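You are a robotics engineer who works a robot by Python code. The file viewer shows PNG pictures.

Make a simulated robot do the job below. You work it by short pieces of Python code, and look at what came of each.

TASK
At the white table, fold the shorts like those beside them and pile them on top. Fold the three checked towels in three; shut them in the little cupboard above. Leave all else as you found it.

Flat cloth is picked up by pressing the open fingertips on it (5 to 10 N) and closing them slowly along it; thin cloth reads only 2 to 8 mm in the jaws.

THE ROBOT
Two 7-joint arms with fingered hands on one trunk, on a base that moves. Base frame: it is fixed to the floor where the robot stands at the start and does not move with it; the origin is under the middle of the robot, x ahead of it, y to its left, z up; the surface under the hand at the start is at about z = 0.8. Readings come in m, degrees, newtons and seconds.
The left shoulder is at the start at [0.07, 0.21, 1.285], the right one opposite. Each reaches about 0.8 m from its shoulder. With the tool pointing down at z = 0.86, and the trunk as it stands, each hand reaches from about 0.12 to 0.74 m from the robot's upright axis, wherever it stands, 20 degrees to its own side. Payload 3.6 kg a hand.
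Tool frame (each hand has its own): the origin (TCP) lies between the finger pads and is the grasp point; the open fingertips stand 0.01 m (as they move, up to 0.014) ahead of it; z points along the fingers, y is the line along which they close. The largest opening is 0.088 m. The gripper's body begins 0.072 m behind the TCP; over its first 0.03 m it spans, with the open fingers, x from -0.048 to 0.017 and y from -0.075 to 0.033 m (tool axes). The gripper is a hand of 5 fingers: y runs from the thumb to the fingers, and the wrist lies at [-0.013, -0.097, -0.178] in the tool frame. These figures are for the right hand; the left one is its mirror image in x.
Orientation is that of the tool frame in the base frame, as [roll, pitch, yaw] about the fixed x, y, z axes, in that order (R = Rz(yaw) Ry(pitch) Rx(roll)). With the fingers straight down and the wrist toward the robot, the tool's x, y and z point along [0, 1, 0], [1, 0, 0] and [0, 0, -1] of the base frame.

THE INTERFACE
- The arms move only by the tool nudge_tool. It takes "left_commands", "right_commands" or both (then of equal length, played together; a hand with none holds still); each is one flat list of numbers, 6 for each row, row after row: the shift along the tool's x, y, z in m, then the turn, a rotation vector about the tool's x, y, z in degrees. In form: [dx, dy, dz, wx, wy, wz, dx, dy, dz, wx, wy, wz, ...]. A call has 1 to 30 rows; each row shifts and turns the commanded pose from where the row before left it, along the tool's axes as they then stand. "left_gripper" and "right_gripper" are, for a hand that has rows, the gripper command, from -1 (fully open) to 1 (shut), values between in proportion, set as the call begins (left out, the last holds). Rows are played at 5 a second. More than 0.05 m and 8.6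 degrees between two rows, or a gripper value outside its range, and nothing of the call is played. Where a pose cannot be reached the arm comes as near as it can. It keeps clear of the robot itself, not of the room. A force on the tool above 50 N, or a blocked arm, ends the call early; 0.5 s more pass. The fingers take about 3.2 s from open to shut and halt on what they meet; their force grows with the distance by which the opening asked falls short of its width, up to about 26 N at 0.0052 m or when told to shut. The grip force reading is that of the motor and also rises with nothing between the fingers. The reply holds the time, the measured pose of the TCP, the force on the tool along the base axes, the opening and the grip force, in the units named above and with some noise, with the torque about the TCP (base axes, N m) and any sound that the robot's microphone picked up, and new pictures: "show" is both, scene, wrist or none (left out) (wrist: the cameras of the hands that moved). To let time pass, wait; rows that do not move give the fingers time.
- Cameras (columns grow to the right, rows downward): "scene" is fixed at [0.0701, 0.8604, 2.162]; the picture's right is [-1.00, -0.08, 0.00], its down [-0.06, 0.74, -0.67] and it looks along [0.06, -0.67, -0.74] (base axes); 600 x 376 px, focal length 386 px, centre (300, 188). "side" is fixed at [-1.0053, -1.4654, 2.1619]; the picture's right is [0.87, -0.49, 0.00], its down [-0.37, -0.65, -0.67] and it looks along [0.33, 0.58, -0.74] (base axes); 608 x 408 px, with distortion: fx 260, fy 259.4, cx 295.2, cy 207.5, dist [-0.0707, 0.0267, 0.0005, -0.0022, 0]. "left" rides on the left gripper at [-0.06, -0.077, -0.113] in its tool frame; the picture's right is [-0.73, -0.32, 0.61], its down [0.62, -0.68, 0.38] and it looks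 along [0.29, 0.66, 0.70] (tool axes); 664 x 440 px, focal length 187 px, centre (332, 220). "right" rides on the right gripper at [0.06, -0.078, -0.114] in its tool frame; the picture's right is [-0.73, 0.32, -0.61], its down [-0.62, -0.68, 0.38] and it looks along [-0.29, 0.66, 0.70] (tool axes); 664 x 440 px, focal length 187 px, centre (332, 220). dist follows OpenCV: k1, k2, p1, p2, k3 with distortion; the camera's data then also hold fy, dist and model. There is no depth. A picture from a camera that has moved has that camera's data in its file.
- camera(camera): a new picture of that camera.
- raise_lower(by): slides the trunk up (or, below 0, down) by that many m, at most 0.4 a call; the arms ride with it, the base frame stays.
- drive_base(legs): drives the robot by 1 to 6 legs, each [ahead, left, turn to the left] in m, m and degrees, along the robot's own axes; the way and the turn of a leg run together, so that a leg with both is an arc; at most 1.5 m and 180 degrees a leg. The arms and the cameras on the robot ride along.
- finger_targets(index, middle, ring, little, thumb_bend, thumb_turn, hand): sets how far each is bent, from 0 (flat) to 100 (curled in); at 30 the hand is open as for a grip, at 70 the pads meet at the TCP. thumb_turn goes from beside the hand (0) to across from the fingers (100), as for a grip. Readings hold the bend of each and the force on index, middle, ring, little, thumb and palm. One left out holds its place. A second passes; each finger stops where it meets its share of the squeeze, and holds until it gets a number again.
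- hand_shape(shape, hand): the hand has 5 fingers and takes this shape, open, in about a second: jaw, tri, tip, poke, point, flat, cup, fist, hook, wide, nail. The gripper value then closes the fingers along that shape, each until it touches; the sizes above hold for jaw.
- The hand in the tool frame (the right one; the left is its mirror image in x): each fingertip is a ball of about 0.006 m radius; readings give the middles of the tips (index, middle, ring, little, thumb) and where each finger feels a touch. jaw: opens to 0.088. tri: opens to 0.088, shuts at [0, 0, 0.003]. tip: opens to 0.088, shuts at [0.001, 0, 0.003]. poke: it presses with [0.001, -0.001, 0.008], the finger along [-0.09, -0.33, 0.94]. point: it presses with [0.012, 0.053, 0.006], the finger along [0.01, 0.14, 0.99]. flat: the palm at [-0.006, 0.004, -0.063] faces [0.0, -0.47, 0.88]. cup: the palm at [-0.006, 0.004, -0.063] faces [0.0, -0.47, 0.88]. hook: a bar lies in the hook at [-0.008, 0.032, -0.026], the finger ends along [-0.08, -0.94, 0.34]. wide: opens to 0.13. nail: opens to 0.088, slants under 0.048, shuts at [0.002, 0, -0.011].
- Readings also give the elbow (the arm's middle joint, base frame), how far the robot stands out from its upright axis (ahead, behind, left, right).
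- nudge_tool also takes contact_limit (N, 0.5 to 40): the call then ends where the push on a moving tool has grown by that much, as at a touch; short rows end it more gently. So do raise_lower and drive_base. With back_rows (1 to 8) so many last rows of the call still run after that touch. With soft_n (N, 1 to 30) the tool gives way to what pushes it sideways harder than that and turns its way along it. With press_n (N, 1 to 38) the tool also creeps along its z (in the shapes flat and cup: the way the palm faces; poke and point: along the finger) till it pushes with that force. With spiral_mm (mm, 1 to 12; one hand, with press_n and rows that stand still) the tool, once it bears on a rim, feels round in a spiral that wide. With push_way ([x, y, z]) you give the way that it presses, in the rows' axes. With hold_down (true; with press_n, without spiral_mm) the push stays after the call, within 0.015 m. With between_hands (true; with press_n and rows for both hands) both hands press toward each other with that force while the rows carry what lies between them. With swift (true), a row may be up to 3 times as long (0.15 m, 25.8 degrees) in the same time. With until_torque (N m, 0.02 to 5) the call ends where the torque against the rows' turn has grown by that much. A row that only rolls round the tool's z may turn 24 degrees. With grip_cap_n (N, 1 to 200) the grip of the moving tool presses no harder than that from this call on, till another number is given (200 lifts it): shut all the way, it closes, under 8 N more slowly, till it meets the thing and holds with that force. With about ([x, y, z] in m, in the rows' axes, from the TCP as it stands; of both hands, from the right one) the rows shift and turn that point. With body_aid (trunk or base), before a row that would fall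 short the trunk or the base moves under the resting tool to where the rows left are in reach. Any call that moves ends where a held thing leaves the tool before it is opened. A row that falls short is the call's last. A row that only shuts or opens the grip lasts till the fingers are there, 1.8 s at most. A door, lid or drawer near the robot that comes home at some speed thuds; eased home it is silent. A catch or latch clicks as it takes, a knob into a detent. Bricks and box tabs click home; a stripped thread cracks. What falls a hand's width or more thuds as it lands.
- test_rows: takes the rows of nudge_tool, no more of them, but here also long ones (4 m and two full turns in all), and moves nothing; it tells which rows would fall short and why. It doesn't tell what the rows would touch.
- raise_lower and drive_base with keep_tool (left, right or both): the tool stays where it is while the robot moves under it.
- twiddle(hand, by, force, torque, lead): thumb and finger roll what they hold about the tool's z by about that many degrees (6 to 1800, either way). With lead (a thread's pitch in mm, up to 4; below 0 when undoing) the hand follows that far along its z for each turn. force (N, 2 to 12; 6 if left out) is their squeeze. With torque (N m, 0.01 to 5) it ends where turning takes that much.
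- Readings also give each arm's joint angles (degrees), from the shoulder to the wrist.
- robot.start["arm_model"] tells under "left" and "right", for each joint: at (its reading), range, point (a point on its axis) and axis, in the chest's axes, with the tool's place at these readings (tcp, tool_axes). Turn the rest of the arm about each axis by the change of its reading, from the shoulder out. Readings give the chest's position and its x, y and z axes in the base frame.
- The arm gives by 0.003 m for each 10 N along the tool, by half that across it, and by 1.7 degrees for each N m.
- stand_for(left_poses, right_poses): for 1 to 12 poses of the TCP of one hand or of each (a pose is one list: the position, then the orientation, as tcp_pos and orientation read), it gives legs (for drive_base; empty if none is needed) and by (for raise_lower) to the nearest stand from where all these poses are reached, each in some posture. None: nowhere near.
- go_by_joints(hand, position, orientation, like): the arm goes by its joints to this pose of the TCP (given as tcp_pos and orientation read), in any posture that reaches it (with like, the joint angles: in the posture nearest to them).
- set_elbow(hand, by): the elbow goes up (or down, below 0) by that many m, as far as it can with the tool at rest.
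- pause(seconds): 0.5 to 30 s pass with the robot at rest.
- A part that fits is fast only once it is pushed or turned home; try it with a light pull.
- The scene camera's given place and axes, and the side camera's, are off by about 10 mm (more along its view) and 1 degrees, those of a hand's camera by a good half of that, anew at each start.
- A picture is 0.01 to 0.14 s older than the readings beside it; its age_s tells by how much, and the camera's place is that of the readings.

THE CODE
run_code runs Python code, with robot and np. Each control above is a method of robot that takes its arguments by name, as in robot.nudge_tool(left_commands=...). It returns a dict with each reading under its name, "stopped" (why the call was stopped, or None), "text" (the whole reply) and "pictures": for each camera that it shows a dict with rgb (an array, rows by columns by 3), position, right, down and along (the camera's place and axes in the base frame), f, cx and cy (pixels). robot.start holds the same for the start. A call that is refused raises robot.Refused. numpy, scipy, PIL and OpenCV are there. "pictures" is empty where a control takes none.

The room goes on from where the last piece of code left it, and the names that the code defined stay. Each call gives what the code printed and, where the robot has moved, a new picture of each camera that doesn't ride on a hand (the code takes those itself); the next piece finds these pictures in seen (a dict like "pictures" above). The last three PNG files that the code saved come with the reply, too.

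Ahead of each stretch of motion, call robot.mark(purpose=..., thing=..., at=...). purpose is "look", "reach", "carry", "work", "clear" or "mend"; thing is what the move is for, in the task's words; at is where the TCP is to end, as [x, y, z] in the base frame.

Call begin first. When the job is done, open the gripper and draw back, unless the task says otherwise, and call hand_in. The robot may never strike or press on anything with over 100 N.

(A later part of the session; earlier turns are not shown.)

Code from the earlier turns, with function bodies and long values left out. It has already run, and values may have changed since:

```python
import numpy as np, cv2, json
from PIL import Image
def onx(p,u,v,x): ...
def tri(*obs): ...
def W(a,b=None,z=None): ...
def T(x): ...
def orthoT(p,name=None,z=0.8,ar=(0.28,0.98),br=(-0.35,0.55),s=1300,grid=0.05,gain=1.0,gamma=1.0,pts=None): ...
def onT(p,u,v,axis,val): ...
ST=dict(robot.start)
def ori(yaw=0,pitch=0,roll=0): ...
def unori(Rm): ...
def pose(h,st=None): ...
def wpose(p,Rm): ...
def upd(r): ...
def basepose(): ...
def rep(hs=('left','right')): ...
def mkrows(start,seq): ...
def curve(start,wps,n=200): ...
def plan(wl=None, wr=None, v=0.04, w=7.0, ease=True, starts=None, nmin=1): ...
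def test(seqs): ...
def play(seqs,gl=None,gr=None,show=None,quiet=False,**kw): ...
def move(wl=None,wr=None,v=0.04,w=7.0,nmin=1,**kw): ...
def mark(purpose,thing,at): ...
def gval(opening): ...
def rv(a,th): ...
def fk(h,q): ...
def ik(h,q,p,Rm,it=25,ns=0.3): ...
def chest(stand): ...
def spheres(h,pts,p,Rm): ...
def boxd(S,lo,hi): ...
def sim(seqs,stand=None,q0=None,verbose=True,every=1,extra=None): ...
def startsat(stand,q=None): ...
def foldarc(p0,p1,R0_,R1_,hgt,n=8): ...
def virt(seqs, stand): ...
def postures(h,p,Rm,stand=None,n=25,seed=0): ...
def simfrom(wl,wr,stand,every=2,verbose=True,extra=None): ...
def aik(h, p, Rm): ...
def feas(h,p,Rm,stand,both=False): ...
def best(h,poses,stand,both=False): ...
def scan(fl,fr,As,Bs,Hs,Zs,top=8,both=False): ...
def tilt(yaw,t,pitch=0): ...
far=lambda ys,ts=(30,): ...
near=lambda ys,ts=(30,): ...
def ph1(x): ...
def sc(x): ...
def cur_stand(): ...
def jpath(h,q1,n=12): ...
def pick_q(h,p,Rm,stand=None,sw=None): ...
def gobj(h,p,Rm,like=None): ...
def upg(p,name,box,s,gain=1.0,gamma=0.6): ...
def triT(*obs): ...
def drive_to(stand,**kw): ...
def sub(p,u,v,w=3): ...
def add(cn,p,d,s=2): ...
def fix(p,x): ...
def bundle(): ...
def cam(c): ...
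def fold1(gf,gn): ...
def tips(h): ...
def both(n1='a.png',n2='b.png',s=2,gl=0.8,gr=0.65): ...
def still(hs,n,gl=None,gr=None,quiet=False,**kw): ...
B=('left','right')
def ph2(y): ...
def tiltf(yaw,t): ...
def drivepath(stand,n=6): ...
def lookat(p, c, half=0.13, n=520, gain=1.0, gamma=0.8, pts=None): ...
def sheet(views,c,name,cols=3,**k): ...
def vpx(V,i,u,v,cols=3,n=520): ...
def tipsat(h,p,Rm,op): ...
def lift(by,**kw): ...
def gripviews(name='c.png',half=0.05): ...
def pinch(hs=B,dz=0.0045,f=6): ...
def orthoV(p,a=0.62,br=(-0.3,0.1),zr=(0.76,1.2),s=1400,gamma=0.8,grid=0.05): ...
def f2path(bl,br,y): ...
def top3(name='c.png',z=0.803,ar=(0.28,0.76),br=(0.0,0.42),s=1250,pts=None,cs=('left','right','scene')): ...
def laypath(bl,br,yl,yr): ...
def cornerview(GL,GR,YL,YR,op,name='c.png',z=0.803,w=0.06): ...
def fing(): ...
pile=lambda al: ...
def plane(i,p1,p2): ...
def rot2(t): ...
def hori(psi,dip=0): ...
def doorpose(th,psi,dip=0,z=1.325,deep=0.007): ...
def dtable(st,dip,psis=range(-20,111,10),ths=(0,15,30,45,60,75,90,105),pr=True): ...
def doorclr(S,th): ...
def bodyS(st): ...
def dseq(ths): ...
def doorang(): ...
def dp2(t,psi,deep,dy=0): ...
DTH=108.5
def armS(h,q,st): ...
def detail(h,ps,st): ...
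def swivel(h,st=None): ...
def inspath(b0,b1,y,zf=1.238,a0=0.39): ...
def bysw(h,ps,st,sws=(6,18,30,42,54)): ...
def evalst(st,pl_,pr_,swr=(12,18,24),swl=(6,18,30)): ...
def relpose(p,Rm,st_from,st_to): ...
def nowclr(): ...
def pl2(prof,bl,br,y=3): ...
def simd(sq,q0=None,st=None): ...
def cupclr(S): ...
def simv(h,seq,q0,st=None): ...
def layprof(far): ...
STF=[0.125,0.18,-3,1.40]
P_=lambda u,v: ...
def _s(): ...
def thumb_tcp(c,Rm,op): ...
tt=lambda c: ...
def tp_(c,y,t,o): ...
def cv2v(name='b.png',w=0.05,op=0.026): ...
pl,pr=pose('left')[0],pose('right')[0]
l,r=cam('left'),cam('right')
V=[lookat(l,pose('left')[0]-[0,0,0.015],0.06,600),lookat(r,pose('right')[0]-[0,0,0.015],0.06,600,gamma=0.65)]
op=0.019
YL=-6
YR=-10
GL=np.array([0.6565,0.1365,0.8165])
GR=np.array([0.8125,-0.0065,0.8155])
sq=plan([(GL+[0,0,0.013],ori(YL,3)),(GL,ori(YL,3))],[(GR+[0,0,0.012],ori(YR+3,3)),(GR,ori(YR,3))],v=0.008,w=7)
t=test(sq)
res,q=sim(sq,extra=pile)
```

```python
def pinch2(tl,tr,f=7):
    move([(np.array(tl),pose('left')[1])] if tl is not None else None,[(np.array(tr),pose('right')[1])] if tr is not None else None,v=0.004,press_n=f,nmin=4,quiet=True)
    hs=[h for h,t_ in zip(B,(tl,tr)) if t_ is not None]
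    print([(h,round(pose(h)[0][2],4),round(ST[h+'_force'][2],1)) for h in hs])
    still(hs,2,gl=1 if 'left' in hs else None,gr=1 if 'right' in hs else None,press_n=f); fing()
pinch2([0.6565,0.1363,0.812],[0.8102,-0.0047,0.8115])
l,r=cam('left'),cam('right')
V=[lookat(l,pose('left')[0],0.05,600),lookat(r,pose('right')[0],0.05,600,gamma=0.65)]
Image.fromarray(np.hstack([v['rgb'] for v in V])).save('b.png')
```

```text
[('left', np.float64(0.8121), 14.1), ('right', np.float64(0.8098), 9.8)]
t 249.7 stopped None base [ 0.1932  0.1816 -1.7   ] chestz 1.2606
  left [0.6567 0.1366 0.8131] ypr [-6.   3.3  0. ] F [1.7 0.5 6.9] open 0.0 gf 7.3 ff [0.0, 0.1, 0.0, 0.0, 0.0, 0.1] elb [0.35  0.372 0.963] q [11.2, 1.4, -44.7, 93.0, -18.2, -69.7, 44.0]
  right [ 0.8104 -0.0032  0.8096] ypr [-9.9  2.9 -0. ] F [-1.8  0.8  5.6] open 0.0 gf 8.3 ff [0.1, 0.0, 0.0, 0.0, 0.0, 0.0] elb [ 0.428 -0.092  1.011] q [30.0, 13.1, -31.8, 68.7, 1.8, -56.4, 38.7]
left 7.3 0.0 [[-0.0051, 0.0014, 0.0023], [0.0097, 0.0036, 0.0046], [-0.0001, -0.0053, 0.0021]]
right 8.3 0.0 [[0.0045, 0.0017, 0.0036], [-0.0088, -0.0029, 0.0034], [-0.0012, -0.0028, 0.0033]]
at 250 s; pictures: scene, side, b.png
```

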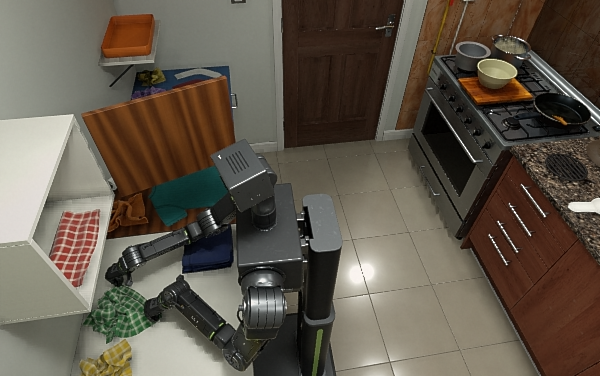

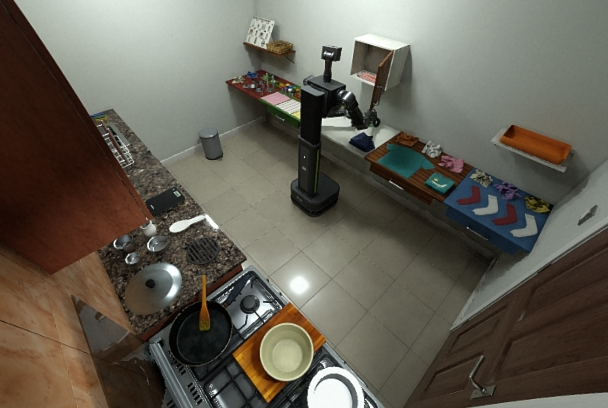

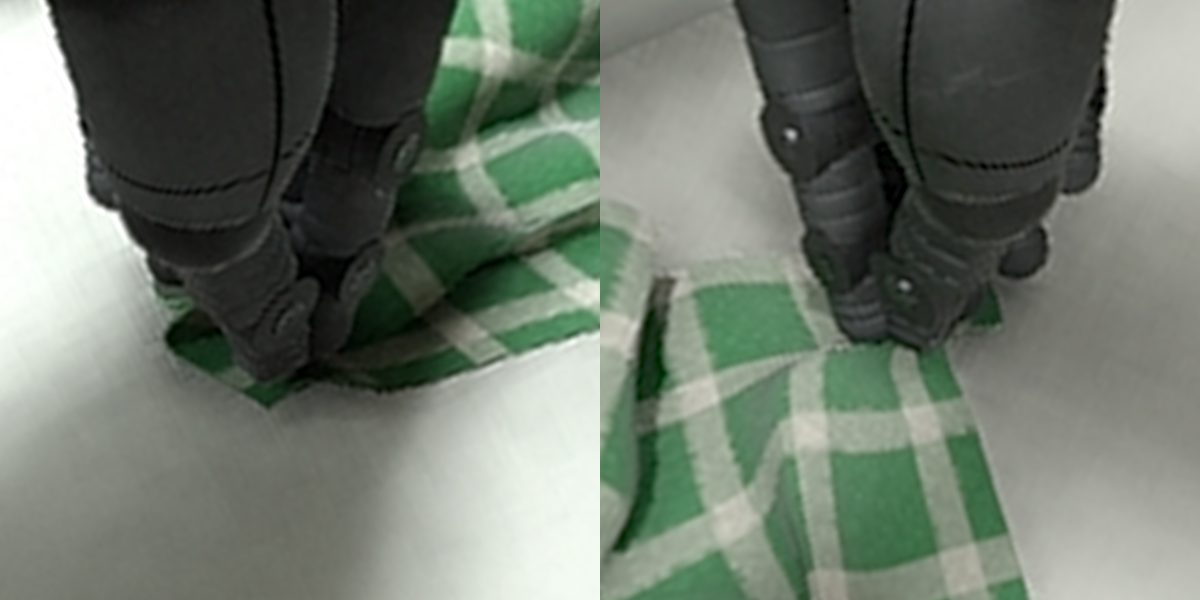

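```python
pl,pr=pose('left')[0],pose('right')[0]
mark('work','green checked towel',[0.64,0.13,0.90])
move([(pl+[0,0.002,0.028],ori(YL,4))],[(pr+[-0.012,0,0.028],ori(YR,4))],v=0.015,quiet=True); fing()
l,r=cam('left'),cam('right')
V=[lookat(l,pose('left')[0]-[0,0,0.01],0.06,600),lookat(r,pose('right')[0]-[0,0,0.01],0.06,600,gamma=0.65)]
Image.fromarray(np.hstack([v['rgb'] for v in V])).save('b.png')
```

```text
left 7.6 0.0 [[-0.0055, 0.002, 0.0036], [0.0097, 0.0036, 0.0046], [-0.0001, -0.0053, 0.0021]]
right 3.3 0.0 [[0.0052, 0.0035, 0.0032], [-0.0088, 0.0017, 0.0034], [-0.0006, -0.0041, 0.0023]]
at 252 s; pictures: scene, side, b.png
```

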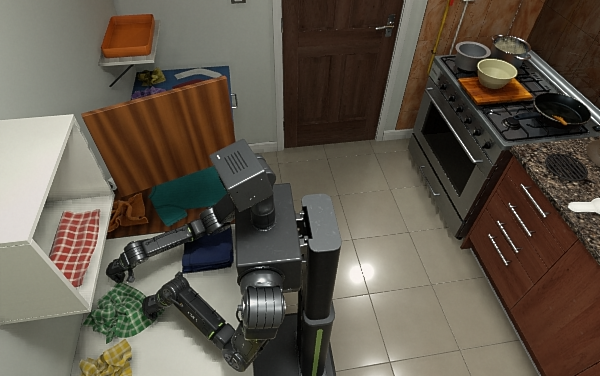

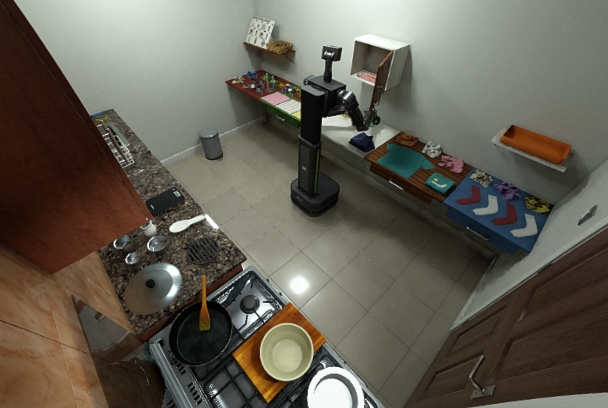

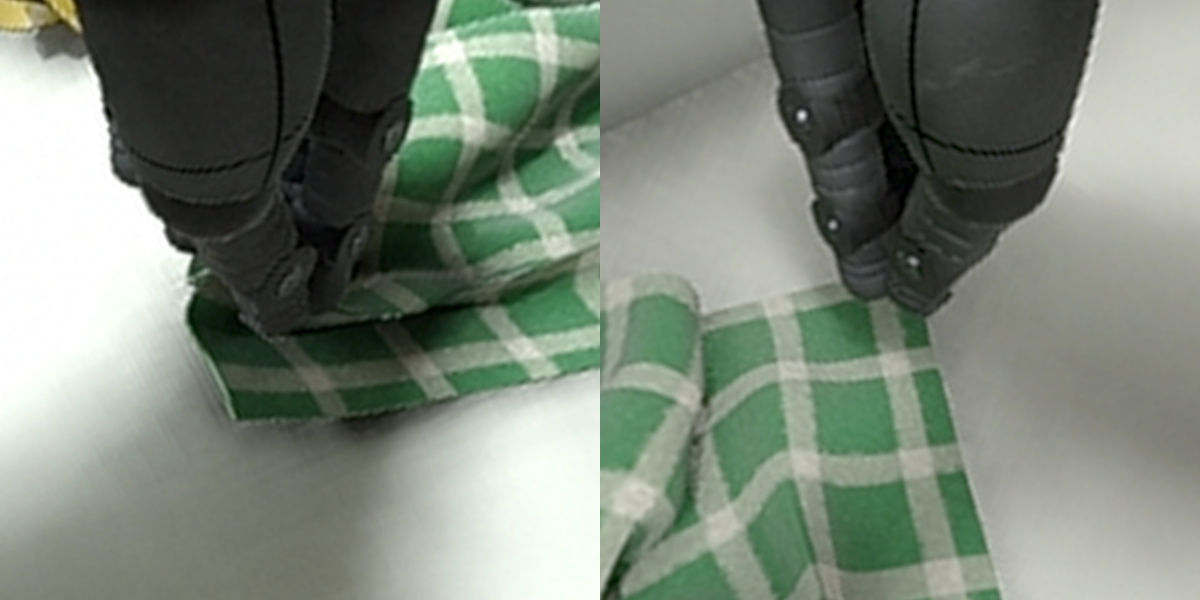

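```python
r=cam('right')
a=orthoT(r,z=0.802,ar=(0.72,0.86),br=(-0.06,0.08),s=6000,grid=0.01,gamma=0.65)
V=lookat(cam('scene'),[0.76,0.06,0.808],0.15,a.shape[0])
Image.fromarray(np.hstack([a,V['rgb']])).save('b.png')
```

```text
at 254 s; pictures: b.png
```

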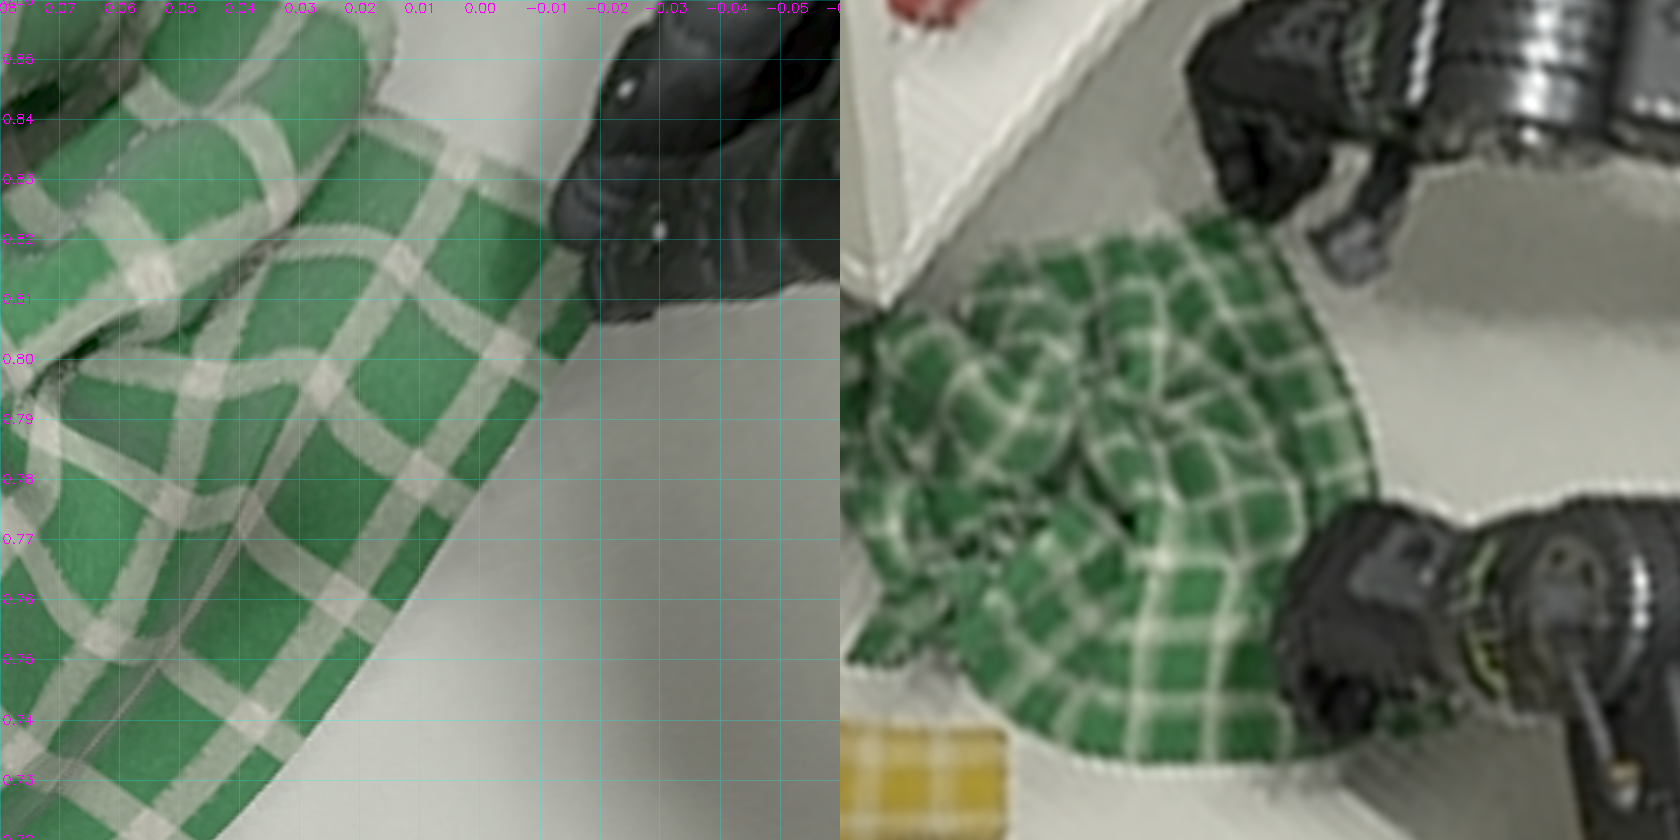

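```python
op=0.036; YR=-24; GR=np.array([0.8045,0.0025,0.8155])
mark('mend','green checked towel',GR)
sq=plan(None,[(GR+[0,0,0.013],ori(YR+2,2)),(GR,ori(YR,2))],v=0.01,w=4); t=test(sq); print(len(sq['right']),t[:60]); res,q=sim(sq,extra=pile)
if t.startswith('every') and res[:,2].min()>0.01:
    play(sq,gr=gval(op)); fing()
    r=cam('right'); a=orthoT(r,z=0.802,ar=(0.75,0.85),br=(-0.05,0.05),s=6000,grid=0.01,gamma=0.65,pts=tipsat('right',*pose('right'),op)); Image.fromarray(a).save('a.png')
```

```text
6 every row is in reach
right fingertips at the last pose, as 
 err 0.000 margin 14 arms 0.047 cup 0.163 body 0.012 table 0.074 extra 0.072 | qL [ 11.   2. -44.  98. -18. -74.  42.] qR [ 33.  13. -38.  68.  -4. -66.  58.]
t 256.1 stopped None base [ 0.1932  0.1816 -1.7   ] chestz 1.2605
  right [0.8043 0.0026 0.8152] ypr [-24.1   2.4   0.1] F [ 0.8 -0.3  0.2] open 0.0357 gf 0.0 ff [0.1, 0.1, 0.0, 0.0, 0.1, 0.0] elb [ 0.427 -0.067  1.006] q [29.1, 8.2, -29.5, 69.7, -9.8, -65.8, 52.5]
left 7.8 0.0 [[-0.0055, 0.002, 0.0036], [0.0097, 0.0036, 0.0046], [-0.0001, -0.0053, 0.0021]]
right 0.0 0.0357 [[0.005, 0.0244, 0.0038], [-0.0088, 0.0235, 0.0022], [0.0006, -0.0247, 0.0015]]
at 256 s; pictures: scene, side, a.png
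```

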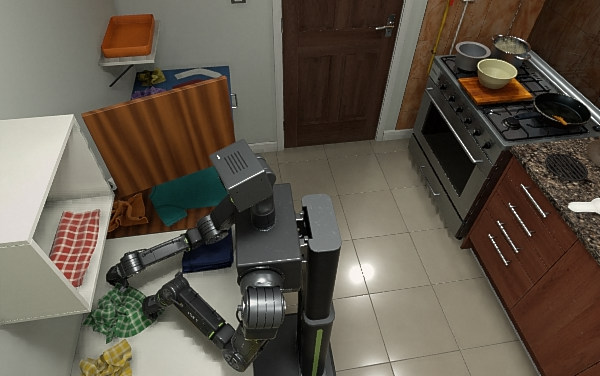

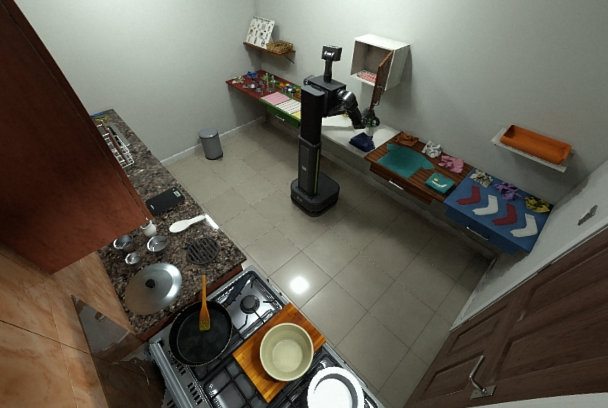

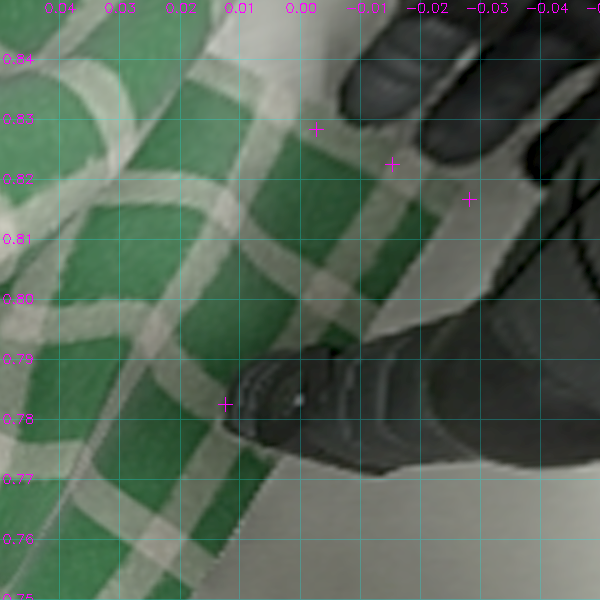

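```python
pinch2(None,[0.8012,0.004,0.8112],f=7)
pr=pose('right')[0]
move(None,[(pr+[-0.012,0,0.028],ori(YR+4,4))],v=0.018,quiet=True); fing()
l,r=cam('left'),cam('right')
V=[lookat(l,pose('left')[0]-[0,0,0.01],0.06,600),lookat(r,pose('right')[0]-[0,0,0.01],0.06,600,gamma=0.65)]
Image.fromarray(np.hstack([v['rgb'] for v in V])).save('b.png')
```

```text
[('right', np.float64(0.8097), 11.8)]
t 260.1 stopped None base [ 0.1933  0.1815 -1.7   ] chestz 1.2605
  right [0.8013 0.0046 0.8108] ypr [-24.1   2.3   0.2] F [-0.4 -0.6  6.1] open 0.0 gf 7.4 ff [0.0, 0.0, 0.0, 0.0, 0.1, 0.0] elb [ 0.426 -0.066  1.005] q [28.8, 7.9, -29.6, 69.2, -10.2, -65.2, 52.8]
left 8.5 0.0 [[-0.0055, 0.002, 0.0036], [0.0097, 0.0036, 0.0046], [-0.0001, -0.0053, 0.0021]]
right 7.4 0.0 [[0.0061, 0.0005, 0.0027], [-0.0089, 0.0034, 0.0041], [0.0008, -0.0101, 0.0038]]
left 8.1 0.0 [[-0.0055, 0.002, 0.0036], [0.0097, 0.0036, 0.0046], [-0.0001, -0.0053, 0.0021]]
right 8.2 0.0 [[0.0058, 0.0, 0.0029], [-0.0089, 0.0034, 0.0041], [0.0008, -0.0101, 0.0038]]
at 261 s; pictures: scene, side, b.png
```

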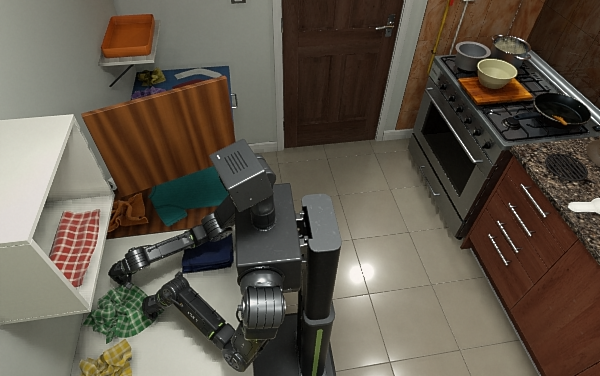

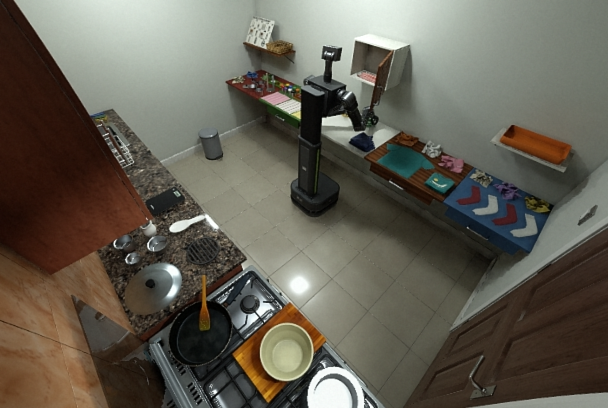

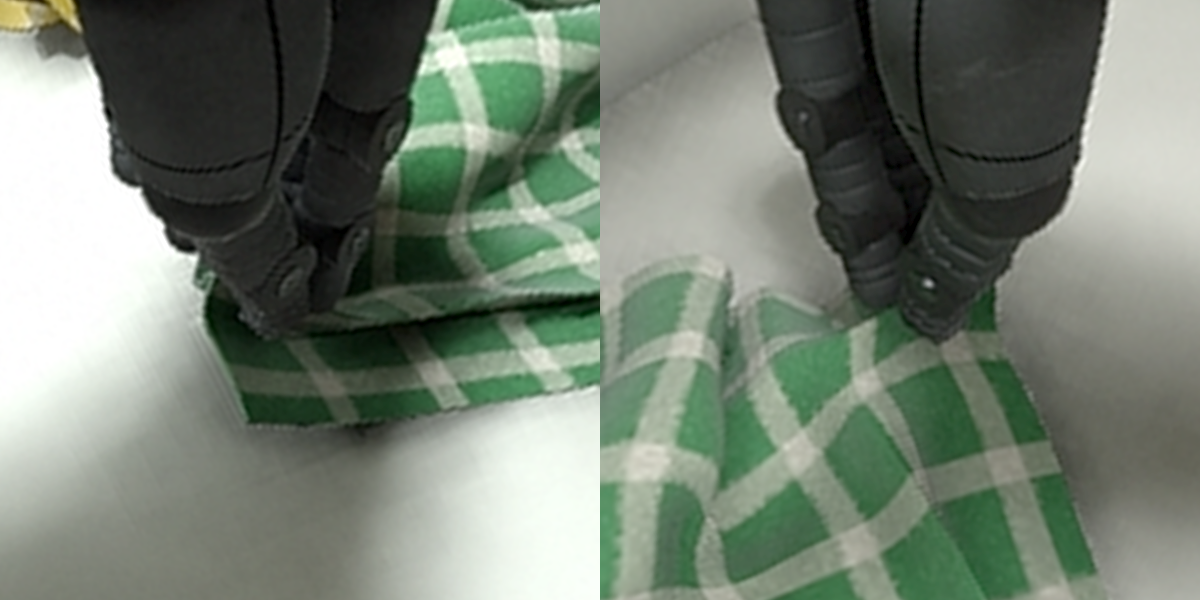

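```python
mark('work','green checked towel',[0.665,0.19,1.17])
wl=[([0.675,0.16,0.86],tiltf(-8,9)),([0.69,0.185,0.875],tiltf(-10,15))]; wr=[([0.75,0.003,0.875],tiltf(-12,9)),([0.705,0.005,0.895],tiltf(0,15))]
sq=plan(wl,wr,v=0.03,w=6); t=test(sq); print(len(sq['left']),t[:60]); res,q=sim(sq,extra=pile); print([round(np.linalg.norm(a[0]-b[0]),3) for a,b in zip(sq['left'],sq['right'])])
if t.startswith('every') and res[:,2].min()>0.015 and res[:,6].min()>0.02:
    play(sq); fing()
    S=armS('right',np.array(ST['right_joint angles']),STF); print('door after',doorclr(S,DTH))
    if doorclr(S,DTH)>0.025 and min(ST['left_gripper_force'],ST['right_gripper_force'])>6:
        drive_to(STF); lift(1.40-ST['chest position'][2]); rep(); nowclr(); fing()
    both()
```

```text
6 every row is in reach
left fingertips at the last pose, as n
 err 0.000 margin 9 arms 0.040 cup 0.143 body 0.008 table 0.099 extra 0.051 | qL [  8.   5. -37. 105. -19. -64.  32.] qR [  9.  28. -30. 113.  -1. -63.  40.]
[np.float64(0.185), np.float64(0.177), np.float64(0.174), np.float64(0.176), np.float64(0.18), np.float64(0.182)]
t 263.2 stopped None base [ 0.1933  0.1815 -1.7   ] chestz 1.2603
  left [0.6902 0.1845 0.8749] ypr [-10.   14.9   2.7] F [ 0.4 -0.1 -0.1] open 0.0 gf 8.0 ff [0.0, 0.0, 0.0, 0.0, 0.0, 0.0] elb [0.353 0.42  0.965] q [11.3, 10.1, -42.3, 105.9, -18.1, -66.7, 39.1]
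  right [0.7043 0.0045 0.8951] ypr [ 0.  14.8 -0.1] F [ 1.9 -0.2  0.5] open 0.0 gf 2.9 ff [0.1, 0.0, 0.1, 0.1, 0.0, 0.1] elb [ 0.323 -0.167  0.991] q [9.4, 28.2, -30.5, 113.7, -1.6, -63.4, 40.0]
left 8.0 0.0 [[-0.0055, 0.002, 0.0036], [0.0097, 0.0036, 0.0046], [-0.0001, -0.0053, 0.0021]]
right 2.9 0.0 [[0.0056, 0.0014, 0.0026], [-0.0092, 0.0009, 0.0021], [-0.0005, -0.0045, 0.002]]
door after 0.03375859859842151
at 263 s; pictures: scene, side, a.png, b.png
```

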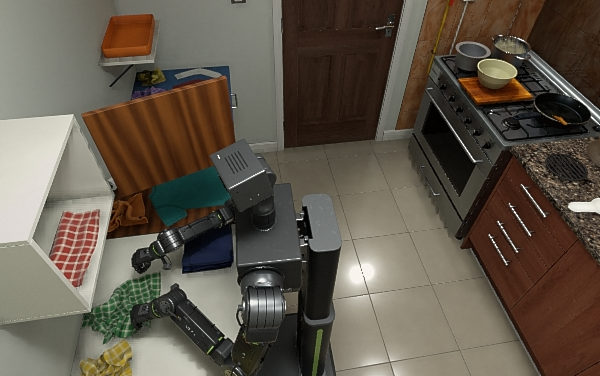

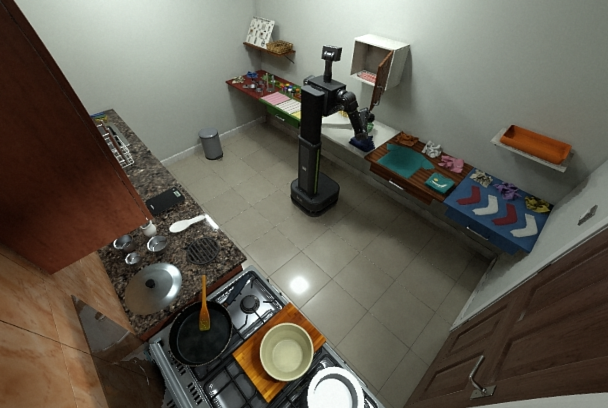

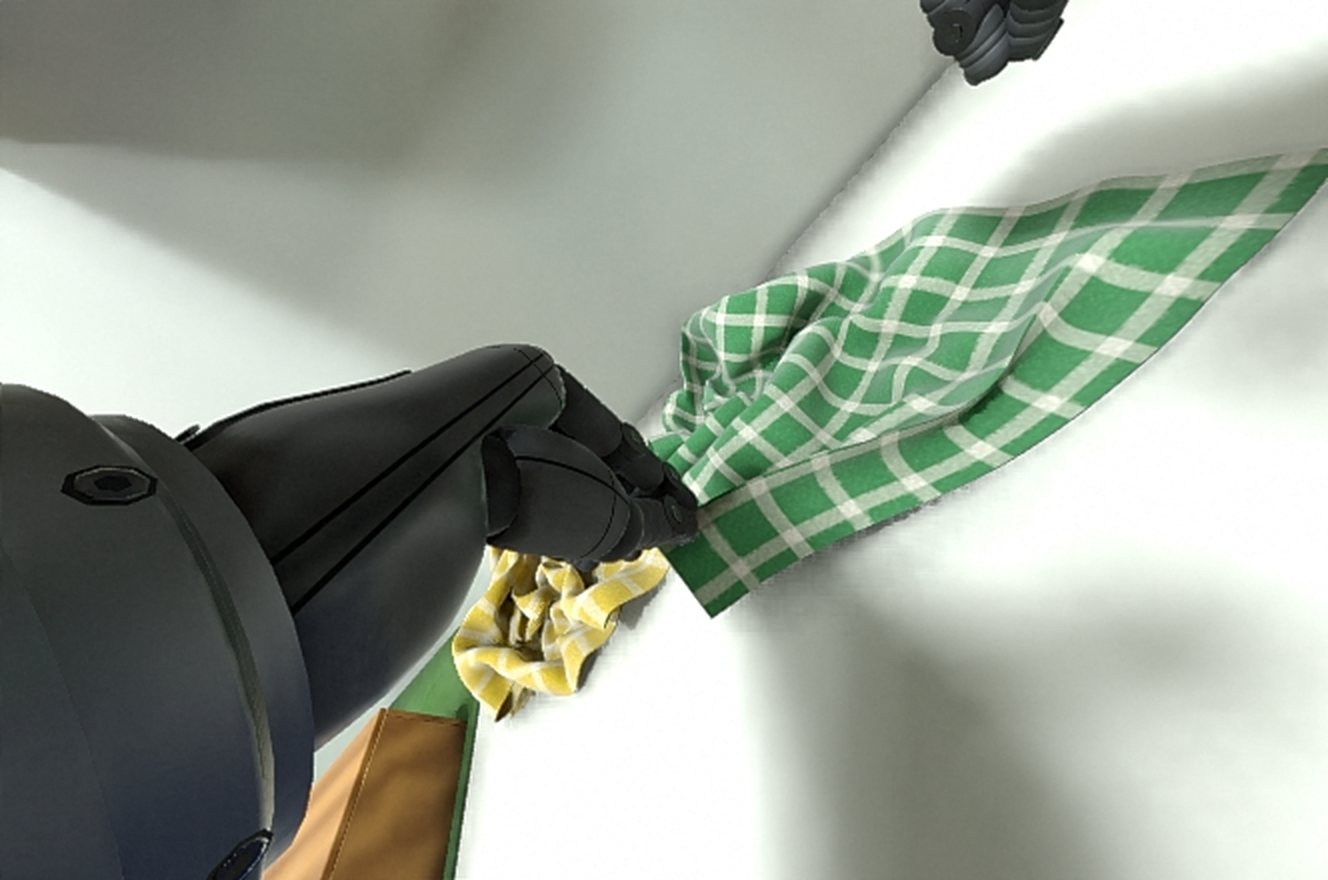

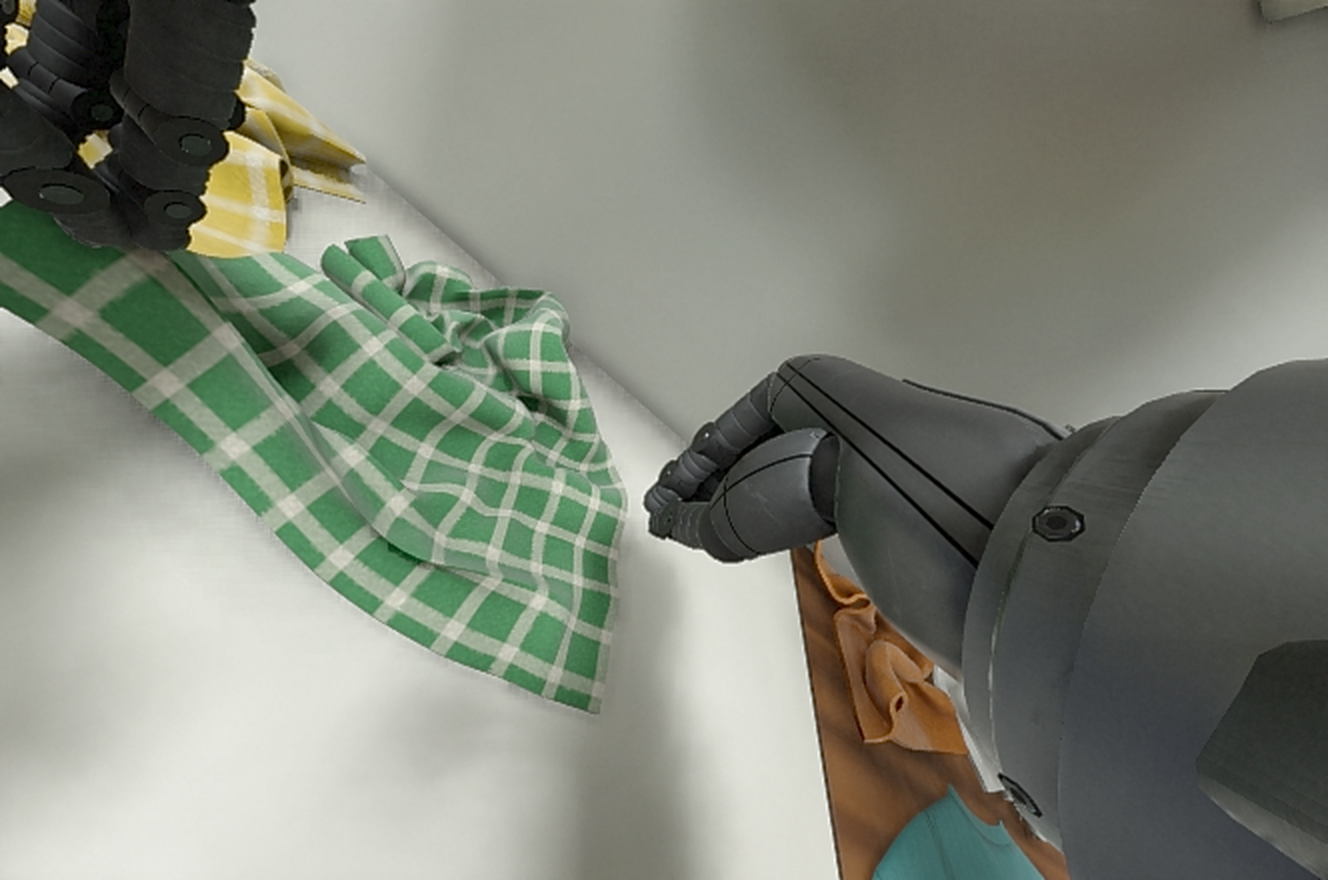

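```python
r=cam('right')
op=0.04; YR=8; GR=np.array([0.735,0.018,0.8155])
a=orthoT(r,z=0.802,ar=(0.66,0.80),br=(-0.04,0.10),s=6000,grid=0.01,gamma=0.65,pts=tipsat('right',GR,ori(YR),op))
Image.fromarray(a).save('b.png')
```

```text
at 263 s; pictures: b.png
```

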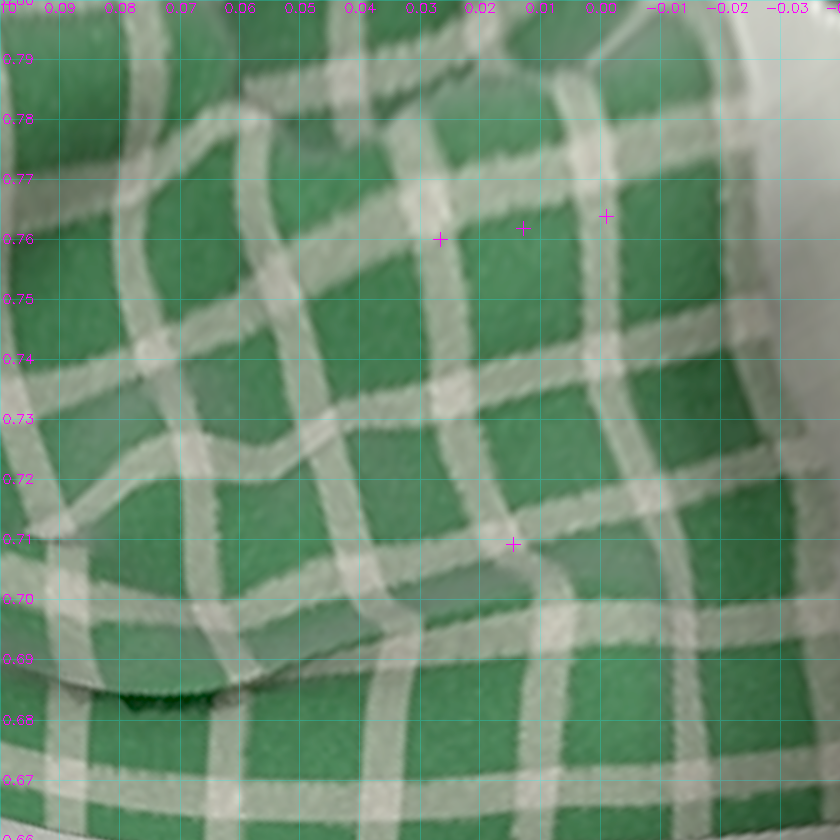

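```python
op=0.04; YR=5; GR=np.array([0.696,-0.016,0.817])
mark('mend','green checked towel',GR)
sq=plan(None,[(GR+[0.002,0.003,0.03],ori(YR,5)),(GR,ori(YR,2))],v=0.014,w=4); t=test(sq); print(len(sq['right']),t[:60]); res,q=sim(sq,extra=pile)
if t.startswith('every') and res[:,2].min()>0.01 and res[:,6].min()>0.01:
    play(sq,gr=gval(op),grip_cap_n=7.5); fing()
    r=cam('right'); a=orthoT(r,z=0.802,ar=(0.64,0.74),br=(-0.07,0.03),s=6000,grid=0.01,gamma=0.65,pts=tipsat('right',*pose('right'),op)); Image.fromarray(a).save('a.png')
```

```text
8 every row is in reach
right fingertips at the last pose, as 
 err 0.000 margin 18 arms 0.045 cup 0.163 body 0.040 table 0.076 extra 0.043 | qL [ 11.  10. -42. 106. -18. -67.  39.] qR [ 21.  39. -47.  99.  15. -56.  44.]
t 265.4 stopped None base [ 0.1932  0.1816 -1.7   ] chestz 1.2603
  right [ 0.6969 -0.0162  0.8173] ypr [ 5.   2.2 -0.2] F [ 1.3 -0.3  0. ] open 0.0403 gf 0.1 ff [0.0, 0.0, 0.0, 0.0, 0.0, 0.0] elb [ 0.335 -0.176  0.999] q [12.5, 30.3, -32.9, 100.0, 12.6, -58.9, 31.4]
left 7.9 0.0 [[-0.0055, 0.002, 0.0036], [0.0097, 0.0036, 0.0046], [-0.0001, -0.0053, 0.0021]]
right 0.1 0.0403 [[0.0047, 0.0262, 0.003], [-0.0089, 0.0259, 0.0038], [0.0002, -0.0273, 0.0031]]
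at 265 s; pictures: scene, side, a.png
```

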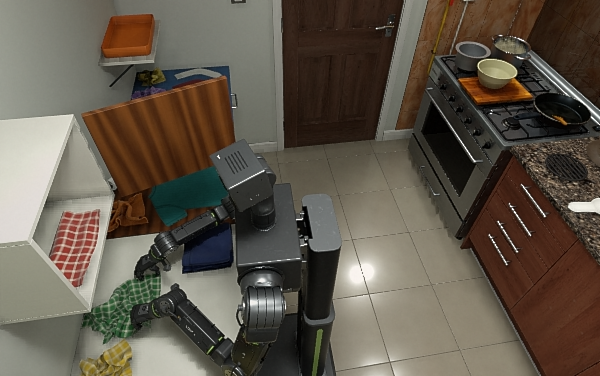

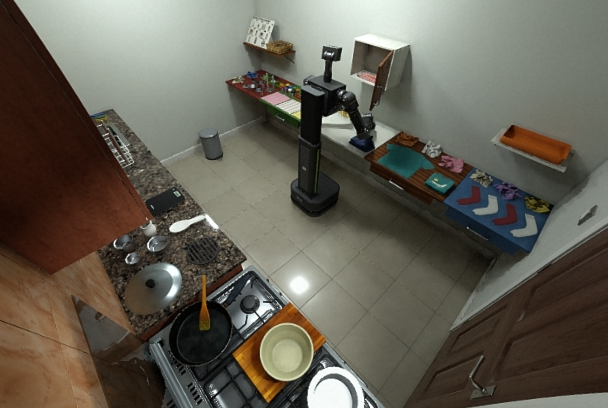

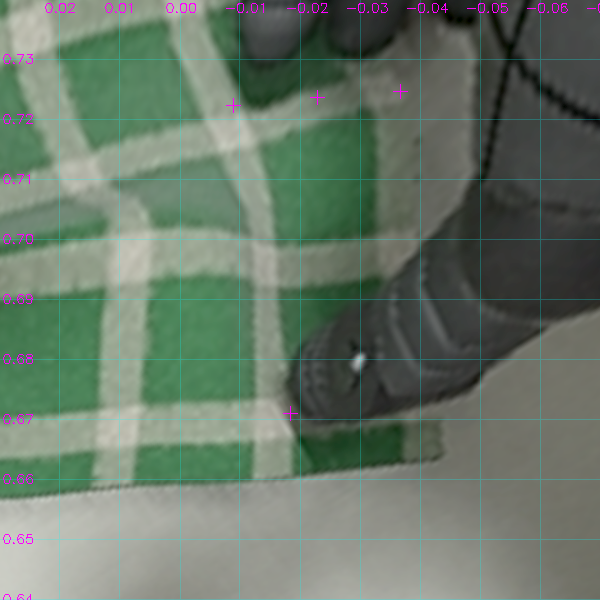

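```python
move(None,[([0.6955,-0.0175,0.8115],pose('right')[1])],v=0.004,press_n=7,nmin=4,quiet=True); print(pose('right')[0],ST['right_force'])
still(('right',),2,gr=1,press_n=7); fing()
l,r=cam('left'),cam('right')
V=[lookat(l,pose('right')[0],0.05,600),lookat(r,pose('right')[0],0.05,600,gamma=0.65)]
Image.fromarray(np.hstack([v['rgb'] for v in V])).save('b.png')
```

```text
[ 0.6954 -0.0159  0.8098] [0.2, -0.8, 13.8]
t 269.2 stopped None base [ 0.1933  0.1815 -1.7   ] chestz 1.2604
  right [ 0.6953 -0.0169  0.8104] ypr [ 5.   2.3 -0.2] F [0.6 0.  7.5] open 0.0 gf 7.6 ff [0.0, 0.0, 0.1, 0.1, 0.1, 0.0] elb [ 0.334 -0.175  0.998] q [12.0, 30.1, -32.9, 98.9, 12.2, -57.5, 31.4]
left 7.7 0.0 [[-0.0055, 0.002, 0.0036], [0.0097, 0.0036, 0.0046], [-0.0001, -0.0053, 0.0021]]
right 7.6 0.0 [[0.0055, 0.0016, 0.0028], [-0.0097, -0.0005, 0.0044], [-0.0001, -0.0102, 0.0028]]
at 269 s; pictures: scene, side, b.png
```

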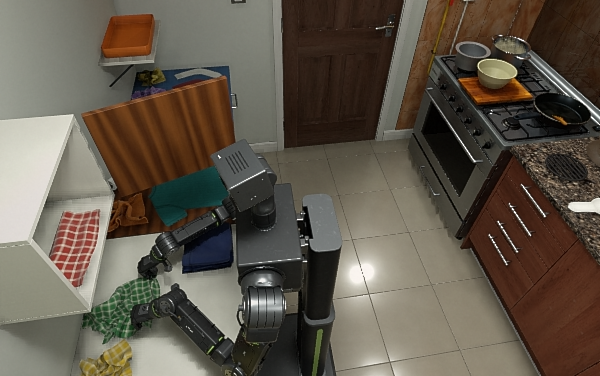

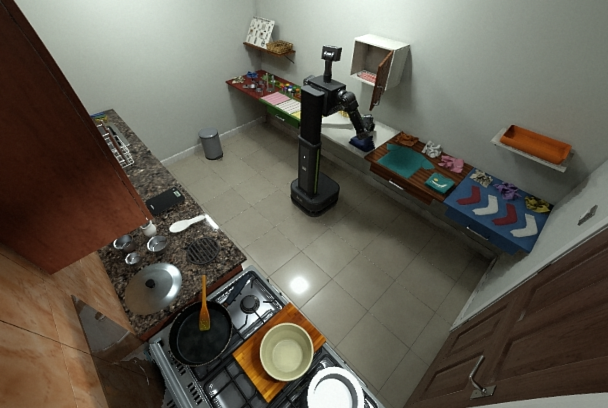

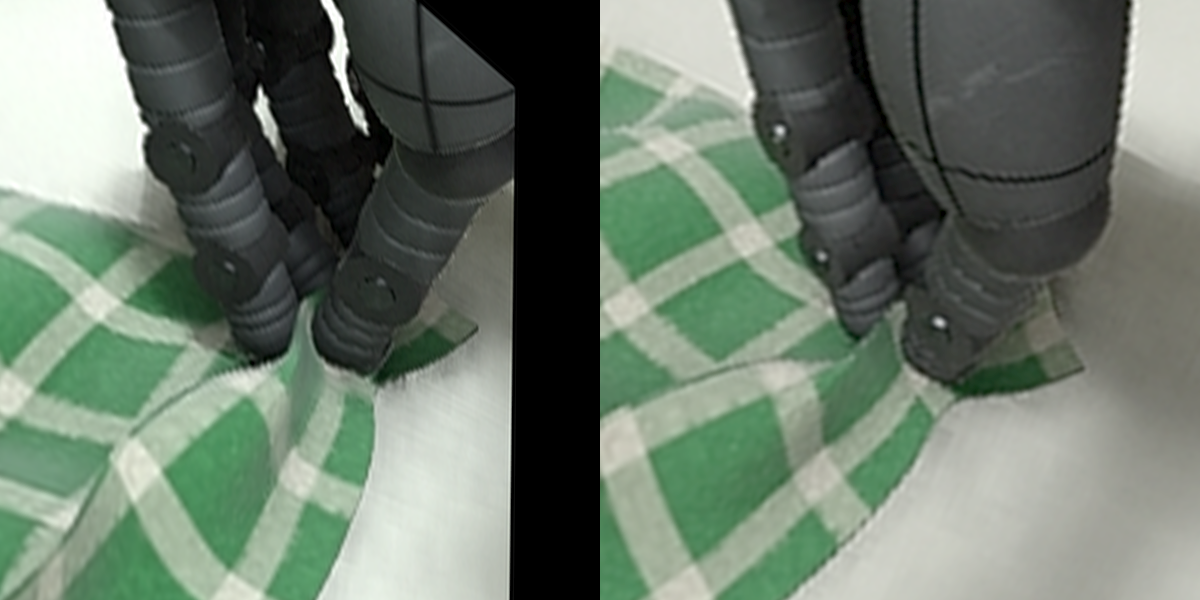

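```python
mark('work','green checked towel',[0.665,0.19,1.17])
sq=plan([([0.692,0.19,0.878],tiltf(-10,15)),([0.697,0.215,0.89],tiltf(-10,16))],[([0.696,-0.003,0.845],tiltf(5,7)),([0.692,0.022,0.89],tiltf(7,16))],v=0.022,w=6); print([round(float(np.linalg.norm(a[0]-b[0])),3) for a,b in zip(sq['left'],sq['right'])])
play(sq,quiet=True); fing()
S=armS('right',np.array(ST['right_joint angles']),STF); print('door after',doorclr(S,DTH))
if doorclr(S,DTH)>0.025 and min(ST['left_gripper_force'],ST['right_gripper_force'])>6:
    drive_to(STF); lift(1.40-ST['chest position'][2]); rep(); nowclr(); fing()
both()
```

```text
[0.207, 0.199, 0.193, 0.191, 0.192, 0.193]
left 8.1 0.0 [[-0.0055, 0.002, 0.0036], [0.0097, 0.0036, 0.0046], [-0.0001, -0.0053, 0.0021]]
right 7.2 0.0 [[0.0055, 0.0016, 0.0028], [-0.0093, 0.0004, 0.0042], [-0.0001, -0.0102, 0.0028]]
door after 0.03817594313249008
t 275.0 stopped None base [ 0.1261  0.1789 -3.2   ] chestz 1.3996
  left [0.6305 0.2035 1.0287] ypr [-11.7  15.8   2.8] F [-0.   1.1 -0.7] open 0.0 gf 8.1 ff [0.1, 0.0, 0.1, 0.0, 0.0, 0.0] elb [0.29  0.44  1.108] q [11.1, 14.6, -39.3, 110.0, -13.6, -66.3, 36.7]
  right [0.6216 0.0099 1.027 ] ypr [ 5.9 15.8 -1.9] F [1.4 0.3 0.5] open 0.0 gf 7.1 ff [0.1, 0.0, 0.0, 0.1, 0.0, 0.0] elb [ 0.239 -0.173  1.13 ] q [7.8, 28.9, -32.2, 114.6, -0.9, -59.3, 35.6]
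door/cup/swivel {'left': (0.269, 0.121, 24.0), 'right': (0.038, 0.129, 36.0)}
left 8.1 0.0 [[-0.0055, 0.002, 0.0036], [0.0097, 0.0036, 0.0046], [-0.0001, -0.0053, 0.0021]]
right 7.1 0.0 [[0.0055, 0.0016, 0.0028], [-0.0093, 0.0004, 0.0042], [-0.0001, -0.0102, 0.0028]]
at 275 s; pictures: scene, side, a.png, b.png
```

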